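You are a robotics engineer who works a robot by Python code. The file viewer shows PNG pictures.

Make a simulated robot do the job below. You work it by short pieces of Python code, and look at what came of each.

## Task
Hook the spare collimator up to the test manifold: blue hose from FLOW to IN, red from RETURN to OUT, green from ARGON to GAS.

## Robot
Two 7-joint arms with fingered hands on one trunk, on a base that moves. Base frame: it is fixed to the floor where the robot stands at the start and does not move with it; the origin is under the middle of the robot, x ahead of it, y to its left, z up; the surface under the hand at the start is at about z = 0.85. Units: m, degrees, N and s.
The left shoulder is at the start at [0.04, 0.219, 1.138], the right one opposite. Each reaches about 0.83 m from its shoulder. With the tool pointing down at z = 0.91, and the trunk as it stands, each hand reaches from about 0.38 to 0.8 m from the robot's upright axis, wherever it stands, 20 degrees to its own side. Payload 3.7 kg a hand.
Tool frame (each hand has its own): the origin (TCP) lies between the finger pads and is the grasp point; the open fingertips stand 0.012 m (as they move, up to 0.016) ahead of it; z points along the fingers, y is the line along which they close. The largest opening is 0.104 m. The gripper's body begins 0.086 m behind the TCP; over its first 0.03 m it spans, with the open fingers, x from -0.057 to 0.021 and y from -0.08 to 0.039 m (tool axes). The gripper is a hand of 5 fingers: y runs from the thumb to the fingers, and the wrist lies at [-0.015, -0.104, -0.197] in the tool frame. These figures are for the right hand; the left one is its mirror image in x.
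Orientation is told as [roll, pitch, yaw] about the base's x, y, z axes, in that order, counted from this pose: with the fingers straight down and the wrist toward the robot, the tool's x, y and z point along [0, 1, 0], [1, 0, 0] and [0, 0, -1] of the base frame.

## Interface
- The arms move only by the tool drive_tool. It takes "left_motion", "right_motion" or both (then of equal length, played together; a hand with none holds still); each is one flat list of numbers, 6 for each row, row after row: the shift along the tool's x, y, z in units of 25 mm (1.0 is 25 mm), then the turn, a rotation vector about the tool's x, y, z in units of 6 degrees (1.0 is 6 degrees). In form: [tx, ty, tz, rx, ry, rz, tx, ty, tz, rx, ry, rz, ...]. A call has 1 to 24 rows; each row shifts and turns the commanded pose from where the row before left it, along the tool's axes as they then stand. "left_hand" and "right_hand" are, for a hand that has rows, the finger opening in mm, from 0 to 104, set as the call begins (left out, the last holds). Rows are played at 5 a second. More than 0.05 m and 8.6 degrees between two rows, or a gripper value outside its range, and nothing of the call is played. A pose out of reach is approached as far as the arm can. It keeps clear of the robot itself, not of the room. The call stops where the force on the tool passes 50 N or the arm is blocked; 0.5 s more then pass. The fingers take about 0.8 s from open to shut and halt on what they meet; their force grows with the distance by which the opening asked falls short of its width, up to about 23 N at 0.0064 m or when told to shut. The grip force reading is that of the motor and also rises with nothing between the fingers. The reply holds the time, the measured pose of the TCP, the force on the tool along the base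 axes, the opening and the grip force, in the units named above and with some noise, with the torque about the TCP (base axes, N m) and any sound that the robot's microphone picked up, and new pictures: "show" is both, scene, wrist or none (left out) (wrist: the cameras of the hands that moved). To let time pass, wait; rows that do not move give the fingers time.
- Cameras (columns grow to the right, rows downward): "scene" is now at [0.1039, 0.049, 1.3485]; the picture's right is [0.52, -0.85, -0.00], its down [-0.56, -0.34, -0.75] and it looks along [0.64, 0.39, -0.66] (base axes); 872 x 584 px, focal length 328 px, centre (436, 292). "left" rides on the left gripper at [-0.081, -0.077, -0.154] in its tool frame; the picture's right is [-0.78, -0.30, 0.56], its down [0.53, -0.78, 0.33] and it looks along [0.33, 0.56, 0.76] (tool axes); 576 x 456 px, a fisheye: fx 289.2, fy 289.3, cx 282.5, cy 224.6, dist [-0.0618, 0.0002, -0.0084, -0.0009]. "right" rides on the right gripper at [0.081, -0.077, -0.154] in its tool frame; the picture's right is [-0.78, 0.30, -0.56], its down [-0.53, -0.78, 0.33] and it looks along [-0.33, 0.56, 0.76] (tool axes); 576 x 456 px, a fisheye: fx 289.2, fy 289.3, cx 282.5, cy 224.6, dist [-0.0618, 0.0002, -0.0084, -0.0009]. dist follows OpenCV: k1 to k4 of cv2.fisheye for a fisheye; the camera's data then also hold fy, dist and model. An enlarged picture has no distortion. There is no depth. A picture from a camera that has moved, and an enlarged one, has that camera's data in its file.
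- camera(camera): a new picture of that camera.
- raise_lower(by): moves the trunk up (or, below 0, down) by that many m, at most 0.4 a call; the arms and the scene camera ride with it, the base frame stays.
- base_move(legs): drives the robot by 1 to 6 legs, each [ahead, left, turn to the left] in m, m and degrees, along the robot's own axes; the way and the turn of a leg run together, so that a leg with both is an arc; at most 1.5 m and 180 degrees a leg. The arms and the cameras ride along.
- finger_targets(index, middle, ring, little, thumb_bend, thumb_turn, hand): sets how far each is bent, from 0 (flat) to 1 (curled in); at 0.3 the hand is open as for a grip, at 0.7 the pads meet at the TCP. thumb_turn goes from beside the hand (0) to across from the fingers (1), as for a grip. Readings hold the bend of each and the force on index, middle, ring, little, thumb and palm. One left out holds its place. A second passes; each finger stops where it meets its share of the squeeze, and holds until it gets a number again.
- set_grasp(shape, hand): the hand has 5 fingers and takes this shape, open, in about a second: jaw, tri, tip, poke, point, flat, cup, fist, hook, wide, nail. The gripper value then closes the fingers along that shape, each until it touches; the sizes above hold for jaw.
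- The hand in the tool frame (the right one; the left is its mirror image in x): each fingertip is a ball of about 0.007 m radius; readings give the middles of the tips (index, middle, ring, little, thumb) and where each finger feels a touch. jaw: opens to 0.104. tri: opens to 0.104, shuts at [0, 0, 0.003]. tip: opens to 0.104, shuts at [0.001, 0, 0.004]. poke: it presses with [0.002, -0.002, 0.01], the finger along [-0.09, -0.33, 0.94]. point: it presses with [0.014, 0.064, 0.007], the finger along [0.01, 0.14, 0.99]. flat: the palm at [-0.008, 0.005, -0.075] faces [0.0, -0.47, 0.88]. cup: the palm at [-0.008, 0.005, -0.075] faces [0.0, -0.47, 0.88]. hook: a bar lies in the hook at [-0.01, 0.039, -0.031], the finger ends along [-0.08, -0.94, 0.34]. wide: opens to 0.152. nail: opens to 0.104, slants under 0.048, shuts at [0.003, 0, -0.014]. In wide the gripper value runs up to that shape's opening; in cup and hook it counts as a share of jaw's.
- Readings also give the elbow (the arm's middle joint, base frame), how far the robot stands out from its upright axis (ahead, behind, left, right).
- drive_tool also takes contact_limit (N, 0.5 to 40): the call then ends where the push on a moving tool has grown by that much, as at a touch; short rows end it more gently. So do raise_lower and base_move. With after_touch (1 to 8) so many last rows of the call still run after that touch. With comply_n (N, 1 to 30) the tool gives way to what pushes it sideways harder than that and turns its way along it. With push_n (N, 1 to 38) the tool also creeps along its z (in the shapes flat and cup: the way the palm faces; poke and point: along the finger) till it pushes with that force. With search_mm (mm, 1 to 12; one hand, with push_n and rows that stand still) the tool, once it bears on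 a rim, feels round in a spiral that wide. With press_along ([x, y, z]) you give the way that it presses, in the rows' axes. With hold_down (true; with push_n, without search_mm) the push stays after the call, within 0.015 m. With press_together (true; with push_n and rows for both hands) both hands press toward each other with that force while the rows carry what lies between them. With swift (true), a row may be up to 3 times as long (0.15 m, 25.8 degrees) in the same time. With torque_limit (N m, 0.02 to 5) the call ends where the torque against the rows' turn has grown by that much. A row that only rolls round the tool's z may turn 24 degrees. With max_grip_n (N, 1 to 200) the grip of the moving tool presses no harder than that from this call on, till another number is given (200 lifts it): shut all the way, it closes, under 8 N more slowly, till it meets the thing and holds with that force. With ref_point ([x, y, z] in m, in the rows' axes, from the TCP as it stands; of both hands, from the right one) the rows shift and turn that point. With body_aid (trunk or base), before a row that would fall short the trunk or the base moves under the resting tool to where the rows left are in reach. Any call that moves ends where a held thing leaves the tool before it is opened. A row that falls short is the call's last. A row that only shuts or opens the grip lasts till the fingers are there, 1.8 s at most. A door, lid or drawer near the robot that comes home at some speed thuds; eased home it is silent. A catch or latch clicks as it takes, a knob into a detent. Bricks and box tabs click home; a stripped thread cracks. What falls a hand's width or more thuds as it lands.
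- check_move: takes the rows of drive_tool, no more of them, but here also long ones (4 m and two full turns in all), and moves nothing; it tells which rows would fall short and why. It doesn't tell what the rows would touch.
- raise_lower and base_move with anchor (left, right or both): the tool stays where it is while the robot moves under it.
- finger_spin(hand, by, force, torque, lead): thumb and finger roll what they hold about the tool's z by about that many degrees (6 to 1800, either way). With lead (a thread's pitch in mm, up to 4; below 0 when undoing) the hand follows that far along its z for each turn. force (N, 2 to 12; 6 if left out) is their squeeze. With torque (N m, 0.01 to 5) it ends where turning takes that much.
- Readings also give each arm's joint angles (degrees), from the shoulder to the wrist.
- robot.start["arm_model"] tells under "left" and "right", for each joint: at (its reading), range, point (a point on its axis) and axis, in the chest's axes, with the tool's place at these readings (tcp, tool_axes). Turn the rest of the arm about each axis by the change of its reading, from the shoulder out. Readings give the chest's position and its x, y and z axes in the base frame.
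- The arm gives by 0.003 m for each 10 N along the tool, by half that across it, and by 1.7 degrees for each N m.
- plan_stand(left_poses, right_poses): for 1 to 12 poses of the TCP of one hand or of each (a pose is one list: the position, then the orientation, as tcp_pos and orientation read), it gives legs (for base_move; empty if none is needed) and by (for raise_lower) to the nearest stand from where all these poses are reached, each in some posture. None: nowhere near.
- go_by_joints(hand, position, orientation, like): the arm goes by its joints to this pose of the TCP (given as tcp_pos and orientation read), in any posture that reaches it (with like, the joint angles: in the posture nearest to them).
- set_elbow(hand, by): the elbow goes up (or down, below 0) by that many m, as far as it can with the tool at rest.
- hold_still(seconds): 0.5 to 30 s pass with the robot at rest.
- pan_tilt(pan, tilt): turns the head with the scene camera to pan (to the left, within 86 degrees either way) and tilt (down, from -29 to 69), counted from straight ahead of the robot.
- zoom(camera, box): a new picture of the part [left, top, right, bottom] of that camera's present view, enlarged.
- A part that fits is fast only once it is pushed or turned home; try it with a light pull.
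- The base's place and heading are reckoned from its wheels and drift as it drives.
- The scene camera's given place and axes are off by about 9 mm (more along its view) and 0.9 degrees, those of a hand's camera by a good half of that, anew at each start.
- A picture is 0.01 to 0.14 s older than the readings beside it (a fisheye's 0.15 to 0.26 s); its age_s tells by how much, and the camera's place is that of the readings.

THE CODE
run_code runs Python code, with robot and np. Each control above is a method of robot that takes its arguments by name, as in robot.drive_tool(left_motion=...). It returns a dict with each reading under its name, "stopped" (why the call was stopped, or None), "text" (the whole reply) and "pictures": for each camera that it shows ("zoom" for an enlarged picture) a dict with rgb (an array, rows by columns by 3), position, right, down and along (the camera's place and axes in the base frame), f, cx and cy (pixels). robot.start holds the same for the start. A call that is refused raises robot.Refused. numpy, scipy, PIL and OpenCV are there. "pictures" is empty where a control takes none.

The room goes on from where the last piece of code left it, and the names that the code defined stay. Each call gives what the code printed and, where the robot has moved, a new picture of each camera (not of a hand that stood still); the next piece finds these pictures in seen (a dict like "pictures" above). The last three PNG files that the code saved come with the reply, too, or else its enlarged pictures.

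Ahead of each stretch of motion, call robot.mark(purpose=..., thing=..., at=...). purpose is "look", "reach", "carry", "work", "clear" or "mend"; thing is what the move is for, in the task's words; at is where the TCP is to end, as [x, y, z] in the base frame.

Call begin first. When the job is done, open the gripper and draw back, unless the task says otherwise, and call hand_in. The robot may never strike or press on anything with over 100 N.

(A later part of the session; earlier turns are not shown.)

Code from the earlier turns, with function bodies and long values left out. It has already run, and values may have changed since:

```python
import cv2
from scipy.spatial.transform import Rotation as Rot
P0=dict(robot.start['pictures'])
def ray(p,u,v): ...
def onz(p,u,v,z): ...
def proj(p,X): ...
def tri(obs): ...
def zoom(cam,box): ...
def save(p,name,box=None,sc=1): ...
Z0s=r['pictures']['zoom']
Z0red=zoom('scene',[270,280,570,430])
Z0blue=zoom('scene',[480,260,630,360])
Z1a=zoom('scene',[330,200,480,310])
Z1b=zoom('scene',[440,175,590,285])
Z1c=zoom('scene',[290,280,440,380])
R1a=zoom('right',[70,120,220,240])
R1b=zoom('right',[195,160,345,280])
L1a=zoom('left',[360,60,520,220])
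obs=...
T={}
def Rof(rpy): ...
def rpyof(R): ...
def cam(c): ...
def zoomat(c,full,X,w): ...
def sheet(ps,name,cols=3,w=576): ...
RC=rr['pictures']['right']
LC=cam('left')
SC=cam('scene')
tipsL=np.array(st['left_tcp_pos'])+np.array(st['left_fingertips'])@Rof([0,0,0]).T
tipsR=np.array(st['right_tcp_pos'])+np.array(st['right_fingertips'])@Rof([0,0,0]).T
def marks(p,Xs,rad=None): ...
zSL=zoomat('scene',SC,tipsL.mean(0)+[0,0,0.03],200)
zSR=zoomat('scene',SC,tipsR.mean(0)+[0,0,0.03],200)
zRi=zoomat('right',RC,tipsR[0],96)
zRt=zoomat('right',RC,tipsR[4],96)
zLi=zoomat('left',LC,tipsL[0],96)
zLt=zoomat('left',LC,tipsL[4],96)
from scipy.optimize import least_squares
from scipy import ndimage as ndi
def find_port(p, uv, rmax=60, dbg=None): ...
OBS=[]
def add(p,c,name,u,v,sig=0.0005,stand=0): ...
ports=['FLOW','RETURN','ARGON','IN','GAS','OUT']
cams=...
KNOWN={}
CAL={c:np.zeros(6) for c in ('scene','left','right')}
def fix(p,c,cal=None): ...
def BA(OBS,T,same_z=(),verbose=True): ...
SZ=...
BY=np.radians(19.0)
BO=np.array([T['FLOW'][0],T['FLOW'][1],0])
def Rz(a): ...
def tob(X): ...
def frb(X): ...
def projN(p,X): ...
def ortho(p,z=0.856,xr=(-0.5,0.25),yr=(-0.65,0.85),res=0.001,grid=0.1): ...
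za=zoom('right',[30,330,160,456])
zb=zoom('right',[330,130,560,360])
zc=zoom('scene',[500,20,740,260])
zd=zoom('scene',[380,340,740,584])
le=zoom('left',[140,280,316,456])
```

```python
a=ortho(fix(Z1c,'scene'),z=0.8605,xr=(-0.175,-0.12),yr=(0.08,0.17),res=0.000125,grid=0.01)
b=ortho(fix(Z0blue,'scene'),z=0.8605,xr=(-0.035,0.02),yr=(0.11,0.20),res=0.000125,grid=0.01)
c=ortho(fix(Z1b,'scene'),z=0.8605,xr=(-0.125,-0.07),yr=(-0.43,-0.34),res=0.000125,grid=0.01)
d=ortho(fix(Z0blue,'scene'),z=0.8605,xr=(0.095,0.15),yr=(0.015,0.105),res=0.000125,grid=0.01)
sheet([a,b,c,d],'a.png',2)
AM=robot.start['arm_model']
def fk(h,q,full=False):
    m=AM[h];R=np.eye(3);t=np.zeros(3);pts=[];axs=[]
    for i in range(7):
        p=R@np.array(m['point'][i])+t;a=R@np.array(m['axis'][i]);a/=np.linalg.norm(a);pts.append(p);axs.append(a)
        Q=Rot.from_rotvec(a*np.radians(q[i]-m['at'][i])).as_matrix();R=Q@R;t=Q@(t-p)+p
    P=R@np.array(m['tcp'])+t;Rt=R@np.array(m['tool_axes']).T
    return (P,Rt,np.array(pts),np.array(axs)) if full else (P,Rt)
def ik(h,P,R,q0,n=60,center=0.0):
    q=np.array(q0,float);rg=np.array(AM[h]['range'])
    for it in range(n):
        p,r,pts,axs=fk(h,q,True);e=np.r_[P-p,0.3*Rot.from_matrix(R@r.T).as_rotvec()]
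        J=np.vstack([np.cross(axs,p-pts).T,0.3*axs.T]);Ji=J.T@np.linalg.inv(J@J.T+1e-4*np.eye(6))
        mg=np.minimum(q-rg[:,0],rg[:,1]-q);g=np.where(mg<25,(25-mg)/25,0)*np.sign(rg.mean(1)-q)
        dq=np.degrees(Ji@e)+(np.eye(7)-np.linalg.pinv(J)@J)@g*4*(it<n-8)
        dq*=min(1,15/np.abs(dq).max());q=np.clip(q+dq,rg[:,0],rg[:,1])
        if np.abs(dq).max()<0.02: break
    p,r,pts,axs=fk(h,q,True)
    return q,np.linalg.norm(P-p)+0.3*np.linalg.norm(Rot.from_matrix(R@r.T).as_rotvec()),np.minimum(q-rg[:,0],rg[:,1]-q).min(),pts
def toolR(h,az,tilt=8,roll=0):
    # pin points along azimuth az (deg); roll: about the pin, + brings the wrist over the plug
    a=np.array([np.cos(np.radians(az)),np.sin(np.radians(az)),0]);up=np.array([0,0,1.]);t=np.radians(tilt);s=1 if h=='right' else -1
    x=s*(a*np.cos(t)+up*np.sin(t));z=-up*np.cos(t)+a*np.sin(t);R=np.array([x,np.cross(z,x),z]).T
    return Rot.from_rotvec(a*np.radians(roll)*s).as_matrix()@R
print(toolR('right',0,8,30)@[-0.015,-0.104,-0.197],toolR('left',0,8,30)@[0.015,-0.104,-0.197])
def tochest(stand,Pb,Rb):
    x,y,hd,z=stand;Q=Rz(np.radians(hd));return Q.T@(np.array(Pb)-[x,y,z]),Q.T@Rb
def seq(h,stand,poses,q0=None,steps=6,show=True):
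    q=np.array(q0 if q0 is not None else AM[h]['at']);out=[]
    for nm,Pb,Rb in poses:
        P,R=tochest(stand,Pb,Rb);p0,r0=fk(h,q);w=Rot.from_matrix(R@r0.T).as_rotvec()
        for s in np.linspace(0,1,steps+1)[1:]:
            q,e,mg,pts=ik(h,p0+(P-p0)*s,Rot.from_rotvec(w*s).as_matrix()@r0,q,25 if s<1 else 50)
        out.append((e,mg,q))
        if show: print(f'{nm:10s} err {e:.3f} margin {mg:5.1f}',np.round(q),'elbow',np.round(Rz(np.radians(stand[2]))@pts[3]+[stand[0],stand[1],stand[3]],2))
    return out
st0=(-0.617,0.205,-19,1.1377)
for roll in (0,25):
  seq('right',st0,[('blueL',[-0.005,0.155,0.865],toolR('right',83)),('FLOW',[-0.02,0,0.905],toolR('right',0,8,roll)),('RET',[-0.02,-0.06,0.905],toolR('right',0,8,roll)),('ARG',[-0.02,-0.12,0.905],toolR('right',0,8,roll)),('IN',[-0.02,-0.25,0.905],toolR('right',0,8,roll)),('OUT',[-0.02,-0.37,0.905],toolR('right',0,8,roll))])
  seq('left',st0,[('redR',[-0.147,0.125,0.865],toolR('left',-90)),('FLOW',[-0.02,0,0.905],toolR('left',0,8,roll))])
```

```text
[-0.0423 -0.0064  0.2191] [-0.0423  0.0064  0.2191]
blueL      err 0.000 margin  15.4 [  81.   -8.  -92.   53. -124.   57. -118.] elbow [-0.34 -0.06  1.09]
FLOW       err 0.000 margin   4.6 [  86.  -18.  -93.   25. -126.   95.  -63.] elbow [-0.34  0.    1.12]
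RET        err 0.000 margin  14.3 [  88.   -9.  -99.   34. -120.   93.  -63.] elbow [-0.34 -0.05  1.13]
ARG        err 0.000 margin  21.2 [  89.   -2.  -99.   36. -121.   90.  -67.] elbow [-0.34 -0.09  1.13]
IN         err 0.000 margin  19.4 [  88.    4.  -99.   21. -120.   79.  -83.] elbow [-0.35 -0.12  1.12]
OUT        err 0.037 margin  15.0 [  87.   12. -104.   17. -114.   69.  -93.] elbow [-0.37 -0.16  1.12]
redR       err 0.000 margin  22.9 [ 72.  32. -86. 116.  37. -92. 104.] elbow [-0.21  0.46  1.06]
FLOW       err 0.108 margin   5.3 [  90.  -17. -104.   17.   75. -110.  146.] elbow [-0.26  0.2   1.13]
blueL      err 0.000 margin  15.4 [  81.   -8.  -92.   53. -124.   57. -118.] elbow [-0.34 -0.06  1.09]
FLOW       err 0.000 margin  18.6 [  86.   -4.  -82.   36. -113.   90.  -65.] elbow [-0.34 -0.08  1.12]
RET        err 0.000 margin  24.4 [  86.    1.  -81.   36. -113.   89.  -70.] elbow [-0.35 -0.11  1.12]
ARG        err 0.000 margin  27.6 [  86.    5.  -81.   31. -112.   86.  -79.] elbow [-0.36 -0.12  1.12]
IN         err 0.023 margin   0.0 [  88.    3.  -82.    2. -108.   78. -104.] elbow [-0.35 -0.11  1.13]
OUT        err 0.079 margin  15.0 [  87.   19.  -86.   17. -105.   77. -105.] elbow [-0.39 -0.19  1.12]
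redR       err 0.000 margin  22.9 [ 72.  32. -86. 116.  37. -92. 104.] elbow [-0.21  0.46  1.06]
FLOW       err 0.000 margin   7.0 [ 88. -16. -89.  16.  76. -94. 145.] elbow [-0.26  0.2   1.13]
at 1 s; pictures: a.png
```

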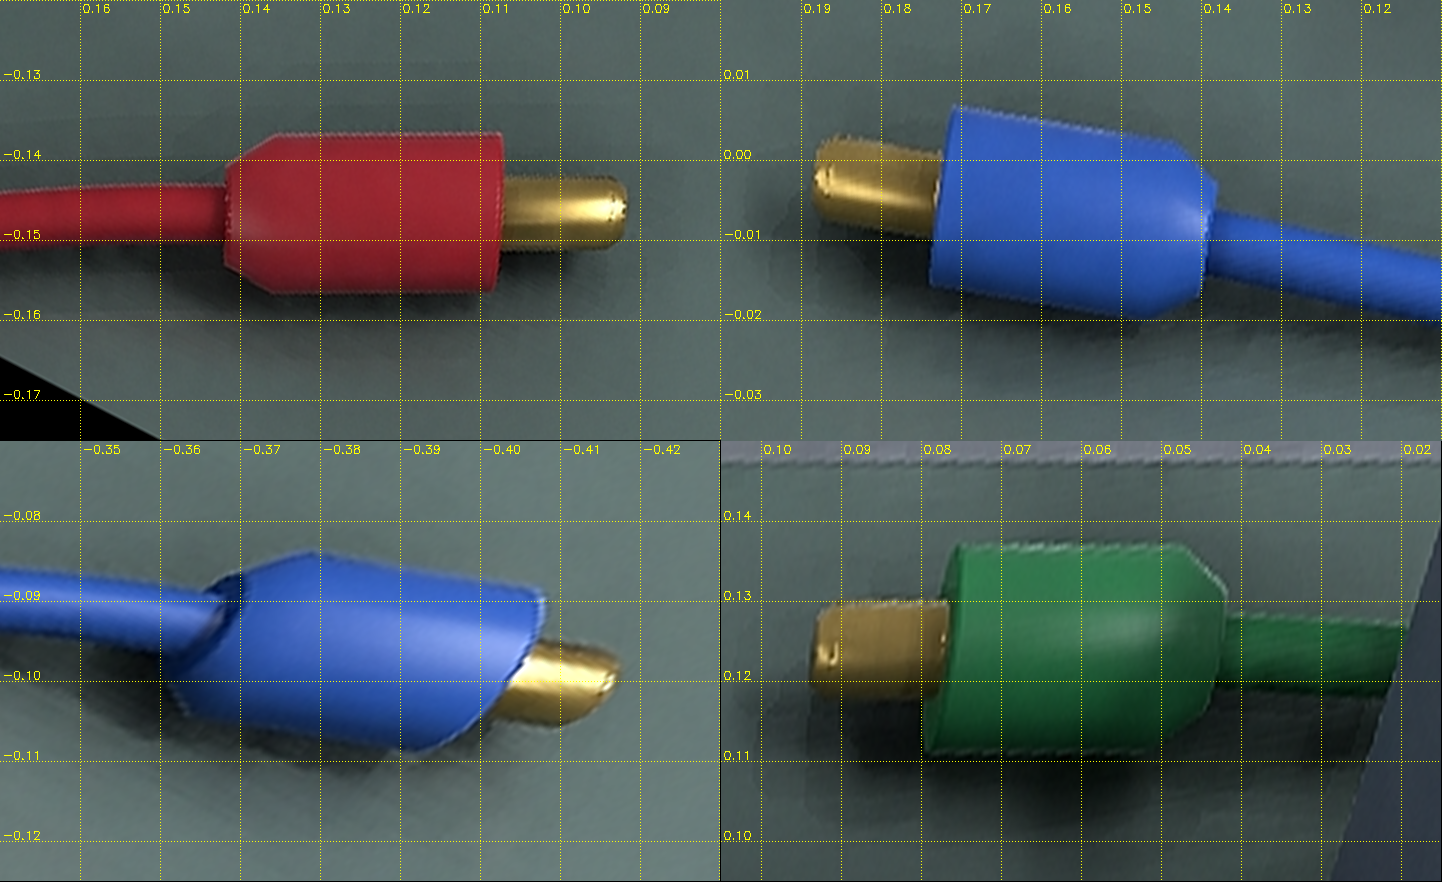

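```python
import time
def rv2m(a,th):
    K=np.array([[0,-a[2],a[1]],[a[2],0,-a[0]],[-a[1],a[0],0]]);return np.eye(3)+np.sin(th)*K+(1-np.cos(th))*K@K
AMn={h:dict(pt=np.array(AM[h]['point']),ax=np.array(AM[h]['axis'])/np.linalg.norm(AM[h]['axis'],axis=1)[:,None],at=np.array(AM[h]['at']),tcp=np.array(AM[h]['tcp']),R=Rot.from_matrix(np.array(AM[h]['tool_axes']).T).as_matrix()) for h in AM}
def fk(h,q,full=False):
    m=AMn[h];R=np.eye(3);t=np.zeros(3);pts=np.zeros((7,3));axs=np.zeros((7,3));d=np.radians(q-m['at'])
    for i in range(7):
        p=R@m['pt'][i]+t;a=R@m['ax'][i];pts[i]=p;axs[i]=a
        Q=rv2m(a,d[i]);R=Q@R;t=Q@(t-p)+p
    P=R@m['tcp']+t;Rt=R@m['R']
    return (P,Rt,pts,axs) if full else (P,Rt)
t0=time.time()
print('right only')
for stn in [(-0.56,0.05,-19,1.23),(-0.56,0.0,-10,1.23),(-0.56,-0.05,0,1.23),(-0.56,-0.1,10,1.23),(-0.56,-0.05,0,1.14)]:
    print(stn)
    seq('right',stn,[('blueL',[-0.005,0.155,0.865],toolR('right',83)),('FLOW',[-0.02,0,0.905],toolR('right',0,8,25)),('blueR',[-0.097,-0.385,0.865],toolR('right',-97)),('IN',[-0.02,-0.25,0.905],toolR('right',0,8,15)),('redR',[-0.147,0.125,0.865],toolR('right',-90)),('OUT',[-0.02,-0.37,0.905],toolR('right',0,8,15)),('greenL',[0.124,0.06,0.865],toolR('right',90,8,-15))],steps=4)
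print(time.time()-t0)
```

```text
right only
(-0.56, 0.05, -19, 1.23)
blueL      err 0.104 margin   0.0 [  66.  -23.  -95.   40. -142.   56. -105.] elbow [-0.3  -0.12  1.12]
FLOW       err 0.000 margin   8.5 [  73.  -15.  -82.   48. -124.   91.  -43.] elbow [-0.29 -0.17  1.14]
blueR      err 0.053 margin   2.3 [  76.    0.  -91.    4. -102.  109.   -6.] elbow [-0.3  -0.25  1.15]
IN         err 0.435 margin   0.0 [  75.  -23.  -99.    2. -110.   67. -136.] elbow [-0.29 -0.12  1.16]
redR       err 0.305 margin   0.0 [ 67. -23. -88.  14. -93. 111.  44.] elbow [-0.3  -0.12  1.12]
OUT        err 0.000 margin  35.8 [  87.   20. -111.   52. -102.   71.  -67.] elbow [-0.34 -0.35  1.21]
greenL     err 0.152 margin   0.0 [  70.  -23. -130.   12. -104.   21. -123.] elbow [-0.3  -0.13  1.12]
(-0.56, 0.0, -10, 1.23)
blueL      err 0.080 margin   0.0 [  68.  -23.  -95.   37. -141.   59.  -99.] elbow [-0.28 -0.13  1.12]
FLOW       err 0.000 margin  14.1 [  73.   -9.  -84.   54. -121.   93.  -34.] elbow [-0.26 -0.21  1.14]
blueR      err 0.003 margin   5.5 [  75.    6. -109.    7.  -80.  109.    0.] elbow [-0.26 -0.29  1.14]
IN         err 0.000 margin  26.9 [  94.   18. -120.   74.  -99.   75.  -38.] elbow [-0.27 -0.36  1.24]
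redR       err 0.337 margin   0.0 [  70.  -23. -106.    2.  -70.  108.   43.] elbow [-0.28 -0.13  1.13]
OUT        err 1.829 margin   0.0 [ -17.  -23. -106.    2.  -83.  115. -172.] elbow [-0.62 -0.07  0.96]
greenL     err 1.801 margin   0.0 [118. -22.  10.   2.  44. 115.  14.] elbow [-0.29 -0.15  1.39]
(-0.56, -0.05, 0, 1.23)
blueL      err 0.036 margin   0.0 [  69.  -23.  -96.   35. -140.   61.  -94.] elbow [-0.26 -0.13  1.13]
FLOW       err 0.000 margin  20.3 [  74.   -3.  -85.   59. -118.   94.  -24.] elbow [-0.22 -0.23  1.15]
blueR      err 0.000 margin  15.8 [  83.   31. -118.   51.  -65.   99.   26.] elbow [-0.24 -0.42  1.19]
IN         err 0.000 margin  24.7 [  97.   27. -122.   84.  -99.   77.  -26.] elbow [-0.23 -0.4   1.25]
redR       err 0.214 margin   3.1 [  74.  -20. -105.   17.  -63.  102.   55.] elbow [-0.24 -0.14  1.14]
OUT        err 0.000 margin  24.8 [  97.   42. -122.   85. -104.   74.  -39.] elbow [-0.28 -0.47  1.25]
greenL     err 0.000 margin   2.4 [  71.  -21. -116.   17. -130.   31. -101.] elbow [-0.25 -0.14  1.13]
(-0.56, -0.1, 10, 1.23)
blueL      err 0.000 margin   0.6 [  71.  -22.  -96.   32. -139.   62.  -90.] elbow [-0.24 -0.13  1.13]
FLOW       err 0.000 margin  19.9 [  75.    3.  -86.   62. -115.   95.  -17.] elbow [-0.18 -0.25  1.15]
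blueR      err 0.000 margin  19.4 [  83.   45. -114.   68.  -66.   96.   38.] elbow [-0.22 -0.48  1.19]
IN         err 0.000 margin  25.9 [  97.   35. -121.   92. -100.   81.  -17.] elbow [-0.19 -0.43  1.25]
redR       err 0.168 margin   4.9 [  75.  -18. -106.   17.  -58.   99.   59.] elbow [-0.23 -0.15  1.15]
OUT        err 0.000 margin  24.8 [  98.   53. -122.   96. -107.   78.  -29.] elbow [-0.24 -0.51  1.25]
greenL     err 0.000 margin  11.8 [  75.  -11. -117.   30. -137.   39.  -87.] elbow [-0.21 -0.18  1.14]
(-0.56, -0.05, 0, 1.14)
blueL      err 0.000 margin   2.2 [  81.  -21.  -94.   47. -132.   70.  -93.] elbow [-0.24 -0.14  1.09]
FLOW       err 0.000 margin  19.6 [  90.   -1.  -93.   63. -100.   95.  -22.] elbow [-0.21 -0.24  1.14]
blueR      err 0.000 margin  12.1 [  98.   33. -127.   60.  -56.  103.   28.] elbow [-0.25 -0.43  1.17]
IN         err 0.000 margin  25.4 [ 108.   28. -122.   88.  -91.   83.  -30.] elbow [-0.25 -0.4   1.22]
redR       err 0.170 margin   0.0 [  84.  -23. -109.   18.  -51.  108.   57.] elbow [-0.24 -0.13  1.11]
OUT        err 0.000 margin  24.8 [ 108.   44. -122.   89.  -97.   81.  -43.] elbow [-0.29 -0.48  1.21]
greenL     err 0.000 margin  11.6 [  86.  -11. -114.   41. -129.   42.  -95.] elbow [-0.22 -0.19  1.11]
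2.3254213333129883
at 1 s; pictures: none, as the robot has not moved
```

```python
from scipy.spatial import ConvexHull
from scipy.optimize import minimize
from scipy.interpolate import CubicSpline,PchipInterpolator
PR=0.0072
def circ(F,a,s,r,n=20):
    e1=np.cross(a,[0.1,0.2,1.]);e1/=np.linalg.norm(e1);e2=np.cross(a,e1);t=np.linspace(0,2*np.pi,n,endpoint=False)
    return F+a*s+r*(np.outer(np.cos(t),e1)+np.outer(np.sin(t),e2))
def plugpolys(p,F,a):
    out=[]
    for prof in ([(0,PR),(-0.028,PR),(-0.034,0.0045)],[(0,0.00325),(0.014,0.00325),(0.016,0.0018)]):
        uv=projN(p,np.vstack([circ(F,a,s,r) for s,r in prof]));out.append(ConvexHull(uv))
    return out
def overlay(p,F,a,im=None):
    im=p['rgb'].copy() if im is None else im
    for h in plugpolys(p,F,a): cv2.polylines(im,[((h.points[h.vertices]-0.5)*16).astype(np.int32)],True,(255,255,255),1,cv2.LINE_AA,4)
    return im
def masks(p,col):
    hsv=cv2.cvtColor(cv2.GaussianBlur(p['rgb'],(0,0),0.8),cv2.COLOR_RGB2HSV).astype(float);H,S,V=hsv[...,0]*2,hsv[...,1]/255,hsv[...,2]/255
    m={'blue':(abs(H-222)<18)&(S>0.45)&(V>0.26),'red':((H>335)|(H<12))&(S>0.42)&(V>0.15),'green':(abs(H-142)<20)&(S>0.42)&(V>0.12)}[col]
    m=ndi.binary_fill_holes(m)
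    g=ndi.binary_fill_holes(ndi.binary_closing((abs(H-42)<20)&(S>0.25)&(V>0.14),iterations=2))
    occ=(V<0.15)|((abs(H-85)<18)&(S>0.3))
    return m,g,occ&~m&~g
def azel(az,el): az,el=np.radians([az,el]);return np.array([np.cos(az)*np.cos(el),np.sin(az)*np.cos(el),np.sin(el)])
def fit_plug(views,F0,a0,col,zfix=None,prior=None):
    D=[]
    for p in views:
        m,g,occ=masks(p,col);uv=np.vstack([h.points for h in plugpolys(p,F0,a0)]);sc=p['f']/np.linalg.norm(F0-p['position'])
        lo=np.maximum(uv.min(0)-sc*0.008,0).astype(int);hi=np.minimum(uv.max(0)+sc*0.008,m.shape[::-1]).astype(int);stp=max(1,int(sc*0.00035))
        yy,xx=np.mgrid[lo[1]:hi[1]:stp,lo[0]:hi[0]:stp];mm,gg,oo=m[yy,xx].ravel(),g[yy,xx].ravel(),occ[yy,xx].ravel()
        wb=np.where(mm,1,np.where(oo,-0.05,np.where(gg,-0.3,-1.)));wg=np.where(gg,1.5,np.where(oo|mm,-0.05,-1.5))
        D.append((p,np.c_[xx.ravel()+.5,yy.ravel()+.5,np.ones(xx.size)].astype(np.float32),wb,wg,(stp/sc*1000)**2,sc))
    az0=np.degrees(np.arctan2(a0[1],a0[0]));el0=np.degrees(np.arcsin(a0[2]))
    def un(x):
        if zfix is not None: return np.array([F0[0]+x[0]/1e3,F0[1]+x[1]/1e3,zfix]),azel(az0+x[2]*3,el0)
        return F0+x[:3]/1e3,azel(az0+x[3]*3,el0+x[4]*3)
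    def cost(x,sm):
        F,a=un(x);c=0
        for p,G,wb,wg,ar,sc in D:
            for h,w in zip(plugpolys(p,F,a),(wb,wg)):
                d=(G@h.equations.T.astype(np.float32)).max(1);c-=ar*(w*0.5*(1-np.tanh(d/(sm*sc)))).sum()
        return c+(prior(F,a) if prior else 0)
    x=np.zeros(3 if zfix is not None else 5)
    for sm in (0.0015,0.0004): x=minimize(cost,x,args=(sm,),method='BFGS',options=dict(eps=0.02,maxiter=25,gtol=0.05)).x
    return un(x)
def azof(a): ab=a@Rz(BY);return np.degrees(np.arctan2(ab[1],ab[0])),np.degrees(np.arcsin(a[2]))
for p in (Z0blue,Z1c):
    q=fix(p,'scene');F,a=fit_plug([q],frb([-0.0045,0.172,0.8605]),Rz(BY)@azel(82,0),'blue',zfix=0.8605);print(tob(F),azof(a))
save(overlay(q,F,a),'a.png')
# ---- motion helpers
LAST=dict(robot.start)
def upd(r):
    for k,v in r.items():
        if k!='pictures': LAST[k]=v
    return r
def pose(h): return np.array(LAST[h+'_tcp_pos']),Rof(LAST[h+'_orientation'])
def path(h,wps,n=None,v=0.035,w=7.0,start=None,ease=True):
    P,R=start or pose(h);Ps=[P]+[np.array(x[0],float) for x in wps];Rs=[R]+[x[1] for x in wps]
    rel=[Rot.from_matrix(Rs[i+1]@Rs[i].T).as_rotvec() for i in range(len(wps))]
    d=np.array([max(np.linalg.norm(Ps[i+1]-Ps[i])/v,np.degrees(np.linalg.norm(rel[i]))/w,1e-3) for i in range(len(wps))]);s=np.r_[0,np.cumsum(d)]
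    sp=PchipInterpolator(s,np.array(Ps));N=n or max(1,int(np.ceil(s[-1]+(1.5 if ease and s[-1]>1.5 else 0))))
    wt=np.ones(N)
    if ease and N>=4: wt[0]=wt[-1]=0.45;wt[1]=wt[-2]=0.85
    out=[]
    for t in np.cumsum(wt)/wt.sum()*s[-1]:
        i=min(np.searchsorted(s,t,side='right')-1,len(wps)-1);f=(t-s[i])/d[i]
        out.append((sp(t),Rot.from_rotvec(rel[i]*f).as_matrix()@Rs[i]))
    return out
def rows(h,poses,start=None):
    P,R=start or pose(h);out=[]
    for p,r in poses:
        t=R.T@(p-P);w=np.degrees(Rot.from_matrix(R.T@r).as_rotvec())
        assert np.linalg.norm(t)<0.0499 and np.linalg.norm(w)<8.59,(np.linalg.norm(t),np.linalg.norm(w))
        out+=list(t/0.025)+list(w/6);P,R=p,r
    return [round(float(x),5) for x in out]
def B(Pb,Rb): return frb(Pb),Rz(BY)@Rb
def brief(r,hs=('left','right')):
    print('t',r.get('time_s'),'stopped',r['stopped'])
    for h in hs:
        print(h,'bench',tob(r[h+'_tcp_pos']),'rpy',r[h+'_orientation'],'F',np.round(np.array(r[h+'_wrist_force'])@Rz(BY),1),'w',r[h+'_grip_width'],'ff',r[h+'_finger forces'],'q',r[h+'_joint angles'])
    known=[k for k in robot.start]+['taken']
    for k in r:
        if k not in known: print(k,':',r[k])
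gB=tob(F)-0.018*azel(azof(a)[0],0);azB=azof(a)[0]
pr=path('right',[B([-0.07,0.02,1.07],toolR('right',76,5)),B([gB[0],gB[1],0.925],toolR('right',azB))])
pl=path('left',[(np.array([0.40,0.38,1.13]),Rof([0,0,15]))],n=len(pr))
print(len(pr));print(robot.check_move(left_motion=rows('left',pl),right_motion=rows('right',pr))['text'])
stC=(-0.6,-0.28,-30,1.1377)
for stC in [(-0.6,-0.28,-30,1.1377),(-0.58,-0.25,-25,1.1377),(-0.6,-0.2,-35,1.1377)]:
  print(stC)
  _=seq('left',stC,[('blueR',[-0.097,-0.385,0.865],toolR('left',-97)),('IN',[-0.02,-0.25,0.905],toolR('left',0,8,25)),('redR',[-0.147,0.125,0.865],toolR('left',-90)),('OUT',[-0.02,-0.37,0.905],toolR('left',0,8,25)),('greenR',[0.125,-0.49,0.865],toolR('left',-90,8,-15)),('GAS',[-0.02,-0.31,0.905],toolR('left',0,8,12))])
```

```text
[-0.0045  0.1724  0.8605] (np.float64(80.68407318119273), np.float64(0.0))
[-0.005   0.1726  0.8605] (np.float64(81.29185698731395), np.float64(0.0))
14
every row is in reach
left fingertips at the last pose, as now bent (base frame): [[0.457, 0.389, 1.128], [0.453, 0.406, 1.127], [0.45, 0.422, 1.131], [0.443, 0.436, 1.15], [0.342, 0.365, 1.129]]
right fingertips at the last pose, as now bent (base frame): [[0.647, 0.168, 0.923], [0.651, 0.152, 0.919], [0.654, 0.135, 0.921], [0.655, 0.117, 0.938], [0.533, 0.141, 0.923]]
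(-0.6, -0.28, -30, 1.1377)
blueR      err 0.000 margin  25.3 [ 63.  44. -74. 117.  34. -90.  93.] elbow [-0.17 -0.04  1.03]
IN         err 0.000 margin   5.0 [ 87.  56. -89.  99.  79. -99. 167.] elbow [-0.16  0.01  1.13]
redR       err 0.000 margin  14.6 [  62.  132. -100.  117.   93.  -16.   15.] elbow [-0.49  0.19  1.23]
OUT        err 0.002 margin   0.0 [ 92.  35. -96.  84.  84. -96. 172.] elbow [-0.14 -0.1   1.15]
greenR     err 0.000 margin  30.7 [  89.   16. -116.   54.   47.  -52.   99.] elbow [-0.16 -0.21  1.13]
GAS        err 0.000 margin   0.9 [ 107.   33. -121.   85.   95.  -93.  171.] elbow [-0.15 -0.11  1.21]
(-0.58, -0.25, -25, 1.1377)
blueR      err 0.000 margin  24.3 [ 68.  32. -80. 111.  35. -91.  96.] elbow [-0.15 -0.04  1.04]
IN         err 0.000 margin   1.2 [ 91.  44. -94.  96.  81. -97. 171.] elbow [-0.15  0.02  1.14]
redR       err 0.000 margin  18.2 [  74.  129. -101.  125.   71.  -28.   33.] elbow [-0.51  0.24  1.18]
OUT        err 0.007 margin   0.0 [ 94.  22. -99.  77.  87. -94. 172.] elbow [-0.14 -0.1   1.16]
greenR     err 0.000 margin  24.3 [  88.    1. -119.   42.   53.  -50.   95.] elbow [-0.17 -0.21  1.12]
GAS        err 0.000 margin   0.8 [ 107.   19. -122.   79.  100.  -91.  171.] elbow [-0.15 -0.11  1.22]
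(-0.6, -0.2, -35, 1.1377)
blueR      err 0.000 margin  24.0 [ 69.  37. -79. 109.  36. -91.  99.] elbow [-0.14 -0.04  1.05]
IN         err 0.009 margin   0.0 [ 88.  50. -91.  95.  80. -99. 172.] elbow [-0.13  0.02  1.13]
redR       err 0.000 margin  10.6 [  65.  136. -103.  130.   55.  -22.   55.] elbow [-0.47  0.26  1.23]
OUT        err 0.014 margin   0.0 [ 93.  28. -99.  74.  87. -95. 172.] elbow [-0.13 -0.1   1.15]
greenR     err 0.000 margin  29.0 [  87.    6. -118.   35.   55.  -50.   93.] elbow [-0.18 -0.21  1.11]
GAS        err 0.002 margin   0.0 [ 107.   25. -125.   76.  101.  -92.  172.] elbow [-0.14 -0.11  1.22]
at 1 s; pictures: scene, a.png
```

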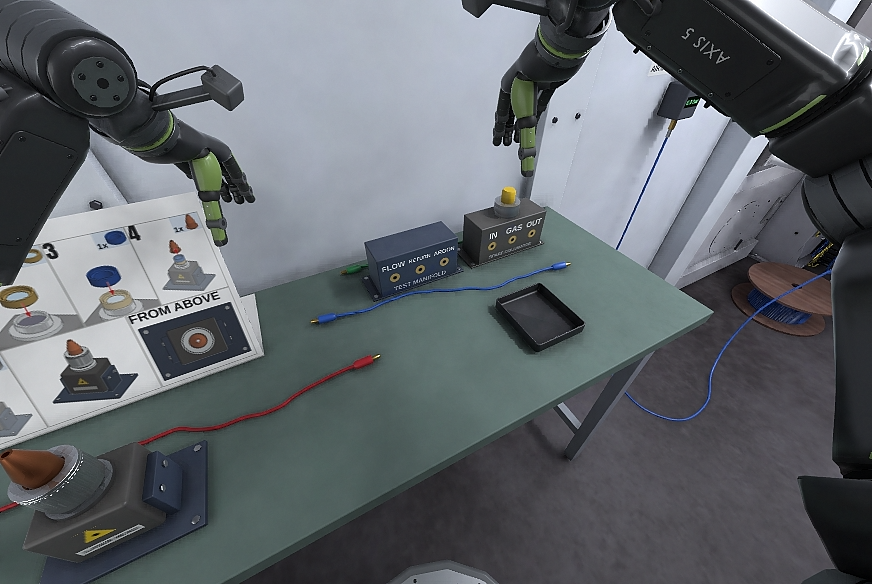

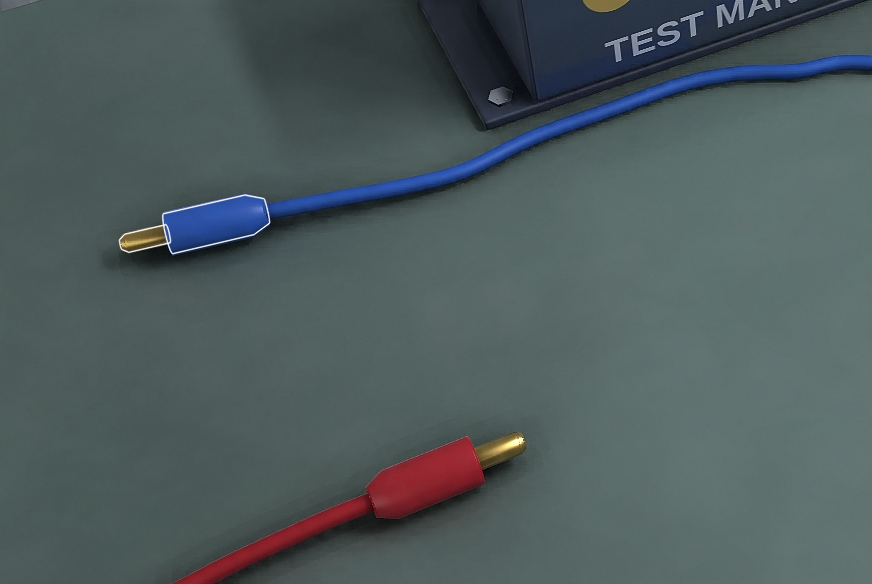

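```python
robot.mark(purpose='reach',thing='blue hose, left plug',at=list(frb([gB[0],gB[1],0.866])))
r=upd(robot.drive_tool(left_motion=rows('left',pl),right_motion=rows('right',pr),right_hand=36,left_hand=36))
brief(r);print(r['right_fingertips'],r['left_fingertips'],pr[-1][0],rpyof(pr[-1][1]),r['right_tcp_pos'],r['chest position'])
time.sleep(0.4)
RC=cam('right');SC=cam('scene')
zr=zoomat('right',RC,F,96);zs=zoomat('scene',SC,F+[0,0,0.03],146)
sheet([overlay(fix(zr,'right'),F,a),overlay(fix(zs,'scene'),F,a)],'a.png',2)
```

```text
t 5.4 stopped None
left bench [-0.1153  0.4346  1.1299] rpy [0.1, 0.0, 15.0] F [-0.2  0.3  1. ] w 0.0363 ff [0.0, 0.1, 0.0, 0.0, 0.0, 0.1] q [86.2, 77.0, -44.1, 118.7, 78.2, -105.2, 48.3]
right bench [-0.0075  0.154   0.9239] rpy [8.0, 0.2, 10.2] F [ 0.5  0.2 -0.3] w 0.0356 ff [0.0, 0.0, 0.0, 0.0, 0.0, 0.0] q [87.8, -5.7, -90.5, 59.2, -120.4, 62.8, -115.1]
left joints allow a turn about the tool's z of : [120.0, -20.0]
right joints allow a turn about the tool's z of : [40.0, -30.0]
[[0.0054, 0.0246, 0.0042], [-0.0111, 0.0256, 0.0033], [-0.0271, 0.0249, -0.0005], [-0.0415, 0.0274, -0.0118], [0.0002, -0.0254, 0.003]] [[-0.0064, 0.025, 0.0041], [0.0106, 0.0249, 0.004], [0.0268, 0.0259, 0.0002], [0.0425, 0.0278, -0.0117], [-0.0006, -0.0259, 0.0029]] [0.5923 0.151  0.925 ] [ 8.      0.     10.2919] [0.5928, 0.1503, 0.9239] [0.0027, 0.0029, 1.1387]
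at 5 s; pictures: scene, right, left, a.png
```

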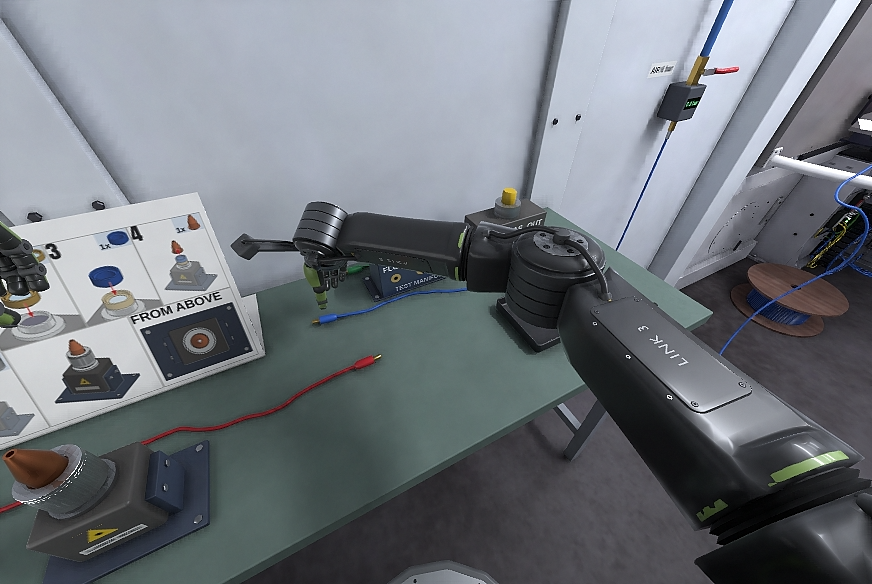

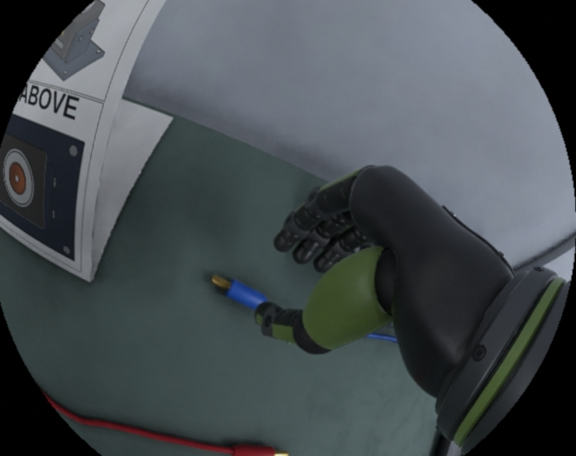

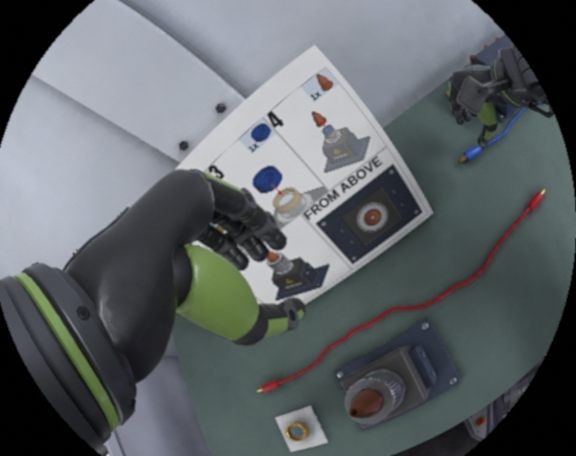

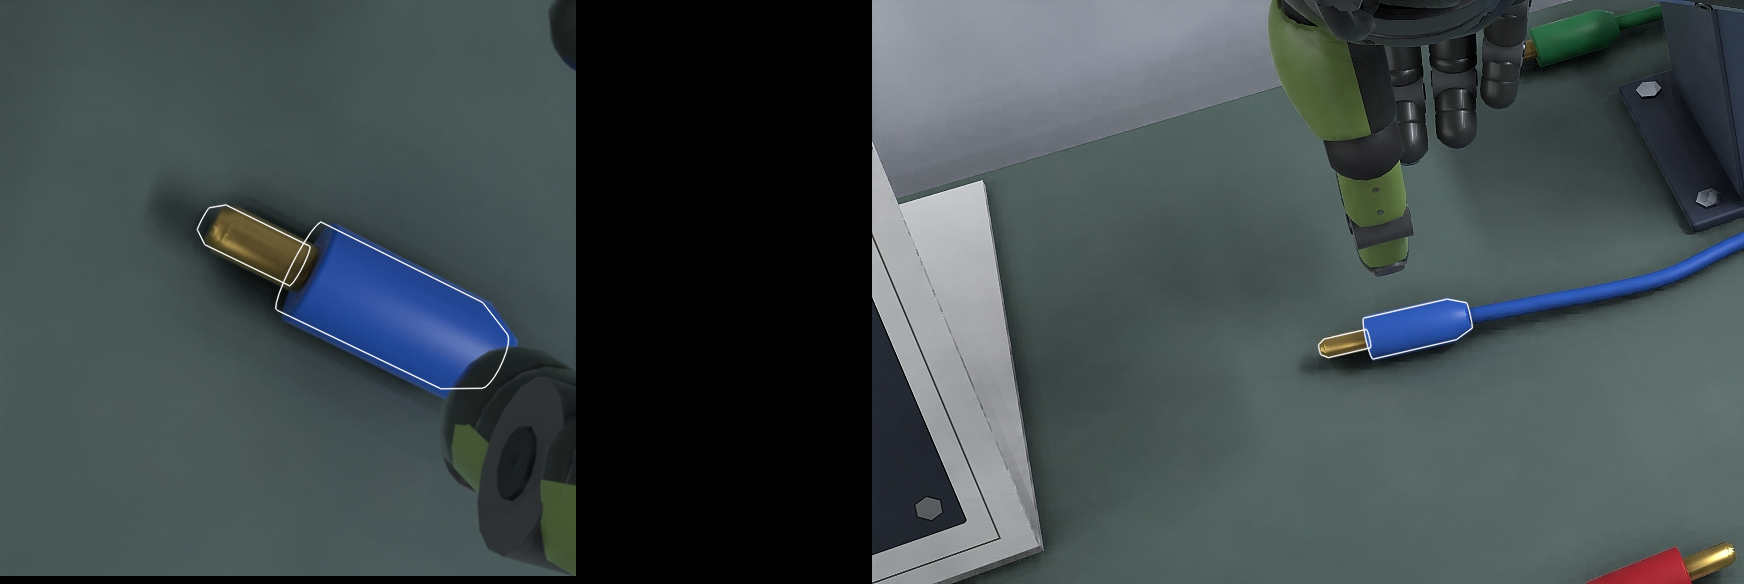

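```python
LC=cam('left')
def plugobs(p,c,name,F0,a0,col,sig=0.0004,stand=0):
    q=fix(p,c);Ff,af=fit_plug([q],F0,a0,col,zfix=F0[2]);u,v=proj(q,Ff);add(p,c,name,u,v,sig,stand);T.setdefault(name,Ff)
    print(name,c,tob(Ff),np.round(azof(af),1));return overlay(q,Ff,af)
ims=[]
zl=zoomat('left',LC,F,96)
for p,c in ((zr,'right'),(zs,'scene'),(Z0blue,'scene'),(zl,'left'),(Z1c,'scene')): im=plugobs(p,c,'bLF',F,a,'blue');ims.append(im)
Fr=frb([-0.1465,0.1075,0.8605]);ar=Rz(BY)@azel(-90,0)
zl2=zoomat('left',LC,Fr,96)
for p,c in ((Z1c,'scene'),(Z0red,'scene'),(zl2,'left')): im=plugobs(p,c,'rRF',Fr,ar,'red')
OBS=[o for o in OBS if o[3] not in('btipL','rtipR')]
SZ[-1]=(['gtip','bLF','rRF'],0.0005)
Pr,Rr=pose('right');tp=Pr+np.array(LAST['right_fingertips'])@Rr.T
zt=zoomat('right',RC,Pr,120)
sheet([ims[3],im,marks(fix(zt,'right'),tp,0.007)],'a.png',3)
BA(OBS,T,SZ)
```

```text
bLF right [-0.0052  0.1712  0.8605] [81.5  0. ]
bLF scene [-0.0051  0.1726  0.8605] [81.  0.]
bLF scene [-0.0045  0.1724  0.8605] [80.7  0. ]
bLF left [-0.0057  0.1717  0.8605] [79.9  0. ]
bLF scene [-0.005   0.1726  0.8605] [81.3  0. ]
rRF scene [-0.1468  0.108   0.8605] [-89.1   0. ]
rRF scene [-0.1464  0.108   0.8605] [-89.1   0. ]
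rRF left [-0.1477  0.1097  0.8605] [-90.4   0. ]
scene [ -4.9877   1.8449 -13.1317] [-0.5151 -0.1095  0.4102] [1.1385 1.2    0.7054] [0.0991 0.1048 0.0473]
left [ 1.8009 -0.4572 -6.6627] [-0.2275  0.457   0.0411] [1.5165 1.3251 2.4036] [0.2054 0.2806 0.1197]
right [0.5959 1.5215 4.3988] [ 0.1532 -0.0177 -0.0138] [0.9081 1.1871 1.411 ] [0.1415 0.1266 0.1139]
ARGON [ 0.6892 -0.1067  0.9025] [1.6219 0.8269 1.5805] [0.3, 0.1, 0.2, 0.8]
FLOW [0.6502 0.0066 0.9025] [1.5227 0.7001 1.5803] [0.3, 0.1, 0.1, 0.2]
GAS [ 0.7521 -0.2867  0.9023] [1.9693 1.263  1.7407] [0.2, 0.1, 0.1, 0.3]
IN [ 0.7324 -0.2299  0.9023] [1.8703 1.1027 1.7382] [0.1, 0.2, 0.2, 0.4]
OUT [ 0.7717 -0.3434  0.9023] [2.0883 1.4487 1.7427] [0.3, 0.2, 0.1]
RETURN [ 0.6699 -0.0502  0.9025] [1.5797 0.7509 1.5803] [0.0, 0.2, 0.3, 0.5]
bLF [0.5882 0.1677 0.8619] [1.4737 0.7198 1.6856] [0.2, 0.2, 0.4, 0.2, 0.1]
c_boltFL [ 0.7261 -0.1836  0.8593] [1.8983 1.0947 1.8684] [0.6, 0.1, 0.4, 0.2]
c_topBL [ 0.7959 -0.1732  0.9556] [2.6776 1.5    2.0219] [1.3, 0.9, 0.7, 0.7]
c_topFL [ 0.7231 -0.1989  0.9556] [2.3104 1.4354 2.0127] [0.5, 0.6, 0.1, 0.0]
c_topFR [ 0.7848 -0.3751  0.9555] [2.9813 2.1657 2.0522] [0.2, 0.5, 0.7]
gtip [0.7346 0.1348 0.8618] [2.1188 1.1307 1.8052] [0.3, 0.3, 0.2, 0.2]
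m_boltBL [0.7104 0.0745 0.8594] [1.9569 0.8729 1.8758] [0.4, 0.2, 0.2]
m_boltFL [0.6444 0.0521 0.8594] [1.7242 0.8056 1.8684] [0.5, 0.2, 0.5, 0.7]
m_boltFR [ 0.7134 -0.1466  0.8594] [1.9346 1.0381 1.8768] [1.1, 0.6, 0.4]
m_topBL [0.7126 0.0633 0.9561] [2.1528 1.0818 1.8025] [0.6, 0.4, 0.3, 0.5]
m_topBR [ 0.7748 -0.1129  0.9561] [2.3571 1.2577 1.8043] [0.9, 0.1, 0.3, 0.9]
m_topFL [0.6396 0.0383 0.9562] [1.9093 1.1132 1.802 ] [0.6, 0.7, 0.8, 1.9]
m_topFR [ 0.7024 -0.1384  0.9561] [2.1448 1.2502 1.7983] [0.9, 0.0, 1.0, 0.8]
rRF [0.4754 0.0615 0.8617] [1.3033 0.6317 1.7846] [0.4, 0.3, 0.8]
[('tipL0', 'scene', 1.7), ('tipL1', 'scene', 1.4), ('tipL2', 'scene', 1.6), ('tipL4', 'scene', 2.0), ('tipR0', 'scene', 1.9), ('tipR1', 'scene', 1.6), ('tipR2', 'scene', 1.4), ('tipR4', 'scene', 1.1), ('tipR0', 'right', 1.1), ('tipR1', 'right', 1.3), ('tipR2', 'right', 1.2), ('tipR4', 'right', 2.1), ('tipL0', 'left', 2.3), ('tipL1', 'left', 2.0), ('tipL2', 'left', 1.4), ('tipL4', 'left', 3.0)]
at 5 s; pictures: a.png
```

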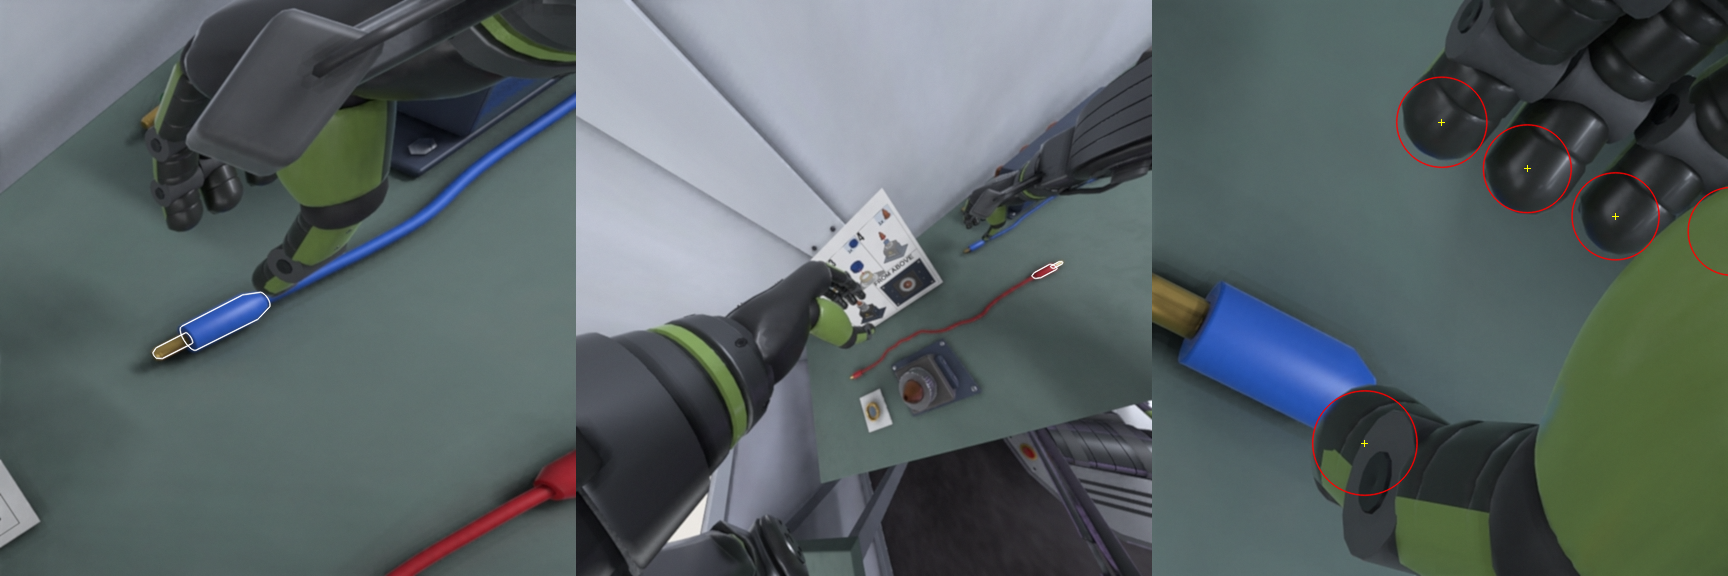

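```python
BO=np.array([T['FLOW'][0],T['FLOW'][1],0]);d=T['FLOW']-T['OUT'];BY=np.arctan2(d[1],d[0])-np.pi/2;print(np.degrees(BY))
a=azel(19.0+81.2,0);F=T['bLF'].copy();Rg=toolR('right',19.0+81.2)
G=F-0.018*a
ps=path('right',[(np.array([G[0],G[1],0.875]),Rg)],n=4)
r=upd(robot.drive_tool(right_motion=rows('right',ps)));brief(r,['right'])
ps=path('right',[(np.array([G[0],G[1],0.859]),Rg)],n=8,ease=False)
r=upd(robot.drive_tool(right_motion=rows('right',ps),contact_limit=2.5));brief(r,['right']);print(G,r['right_tcp_pos'],r['right_fingertips'])
time.sleep(0.3)
RC=cam('right');SC=cam('scene')
zr=zoomat('right',RC,F,110);zs=zoomat('scene',SC,F+[0,0,0.02],146)
sheet([overlay(fix(zr,'right'),F,a),overlay(fix(zs,'scene'),F,a)],'a.png',2)
```

```text
19.14002804425981
t 6.6 stopped None
right bench [-0.0094  0.1564  0.8757] rpy [7.7, -0.1, 10.2] F [-1.  -0.4 -0.9] w 0.0356 ff [0.1, 0.0, 0.1, 0.1, 0.1, 0.1] q [83.4, -6.0, -93.9, 58.7, -124.3, 58.8, -112.3]
right joints allow a turn about the tool's z of : [40.0, -30.0]
t 8.9 stopped stopped in row 8 (right hand): the force on the tool changed by as much as was asked; the commanded pose now lies on the row's line, as far along as the tool got
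right bench [-0.0078  0.1544  0.8652] rpy [8.1, -0.3, 10.2] F [-0.3 -0.3  2.3] w 0.0356 ff [0.1, 1.7, 0.0, 0.0, 0.0, 0.0] q [81.9, -6.0, -93.3, 57.9, -125.8, 57.9, -112.7]
right_touch : [None, [-0.0148, 0.022, 0.0115], None, None, None]
right joints allow a turn about the tool's z of : [40.0, -30.0]
stopped in row 8 (right hand) : the force on the tool changed by as much as was asked; the commanded pose now lies on the row's line, as far along as the tool got
[0.5914 0.15   0.8619] [0.5922, 0.1499, 0.8652] [[0.0054, 0.0246, 0.0042], [-0.0122, 0.0243, 0.0042], [-0.0271, 0.0249, -0.0005], [-0.0415, 0.0274, -0.0118], [0.0002, -0.0254, 0.003]]
at 9 s; pictures: scene, right, a.png
```

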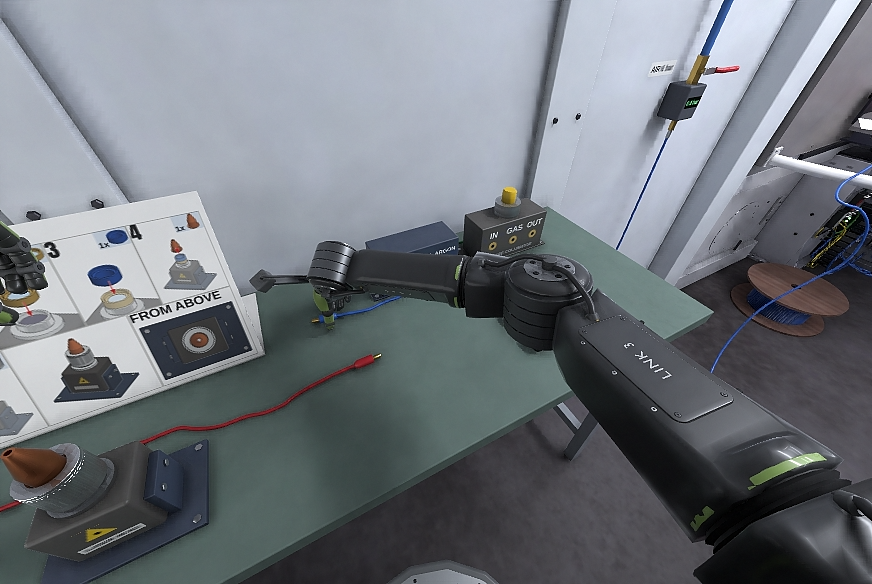

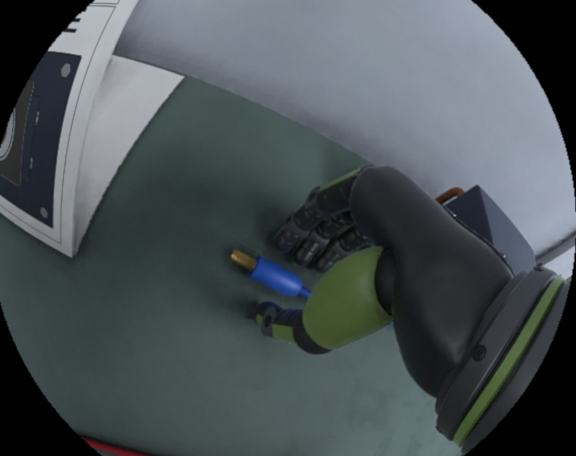

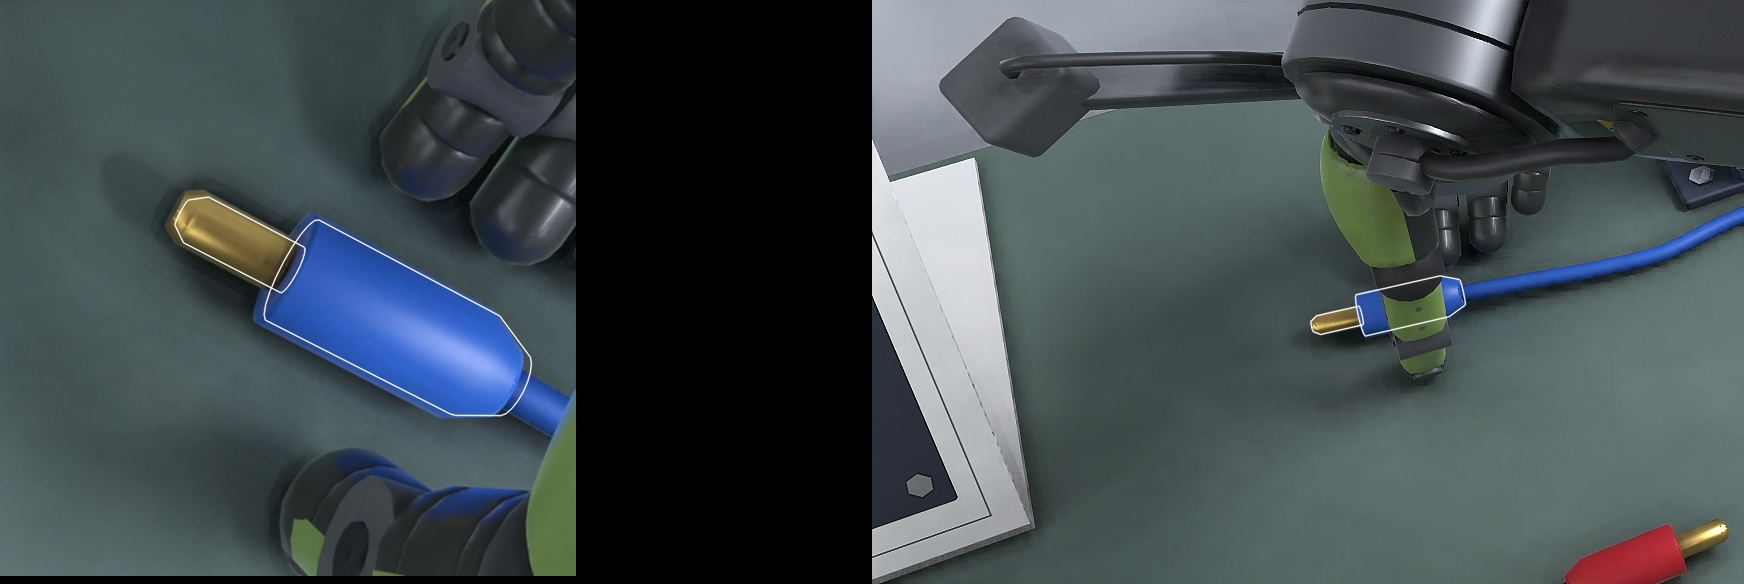

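```python
PR=0.0075
def plugpolys(p,F,a):
    out=[]
    for prof in ([(0,PR),(-0.028,PR),(-0.034,0.0045)],[(0,0.0035),(0.014,0.0035),(0.016,0.002)]):
        uv=projN(p,np.vstack([circ(F,a,s,r) for s,r in prof]));out.append(ConvexHull(uv))
    return out
_=plugobs(zr,'right','bLF',np.array([F[0],F[1],0.8605]),a,'blue')
P,R=pose('right')
r=upd(robot.drive_tool(right_motion=rows('right',[(P+[0,0,0.0006],R)]*4),right_hand=6));brief(r,['right']);print(r['right_fingertips'],r['right_gripper_force'])
time.sleep(0.3)
RC=cam('right');SC=cam('scene')
zr=zoomat('right',RC,F,110);zs=zoomat('scene',SC,F+[0,0,0.02],146)
F[2]=0.8605
sheet([overlay(fix(zr,'right'),F,a),overlay(fix(zs,'scene'),F,a)],'a.png',2)
```

```text
bLF right [-0.0051  0.1729  0.8605] [80.2  0. ]
t 10.8 stopped None
right bench [-0.0084  0.1557  0.8641] rpy [8.1, -0.4, 10.3] F [ 0.8 -0.1  1.3] w 0.009 ff [9.0, 6.6, 0.1, 0.0, 15.2, 0.0] q [81.9, -5.9, -93.3, 58.2, -125.8, 58.0, -112.5]
left_mean force : [-0.07, -0.1, 0.13]
right_mean force : [-0.32, 0.08, 1.19]
right_touch : [[0.0053, 0.0086, 0.005], [-0.0117, 0.0078, 0.0062], None, None, [0.0001, -0.0075, 0.0028]]
right joints allow a turn about the tool's z of : [40.0, -30.0]
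[[0.0047, 0.0127, 0.0038], [-0.0126, 0.0136, 0.0038], [-0.0277, 0.0073, 0.0019], [-0.0429, 0.0068, -0.0122], [0.0014, -0.0127, 0.002]] 14.8
at 11 s; pictures: scene, right, a.png
```

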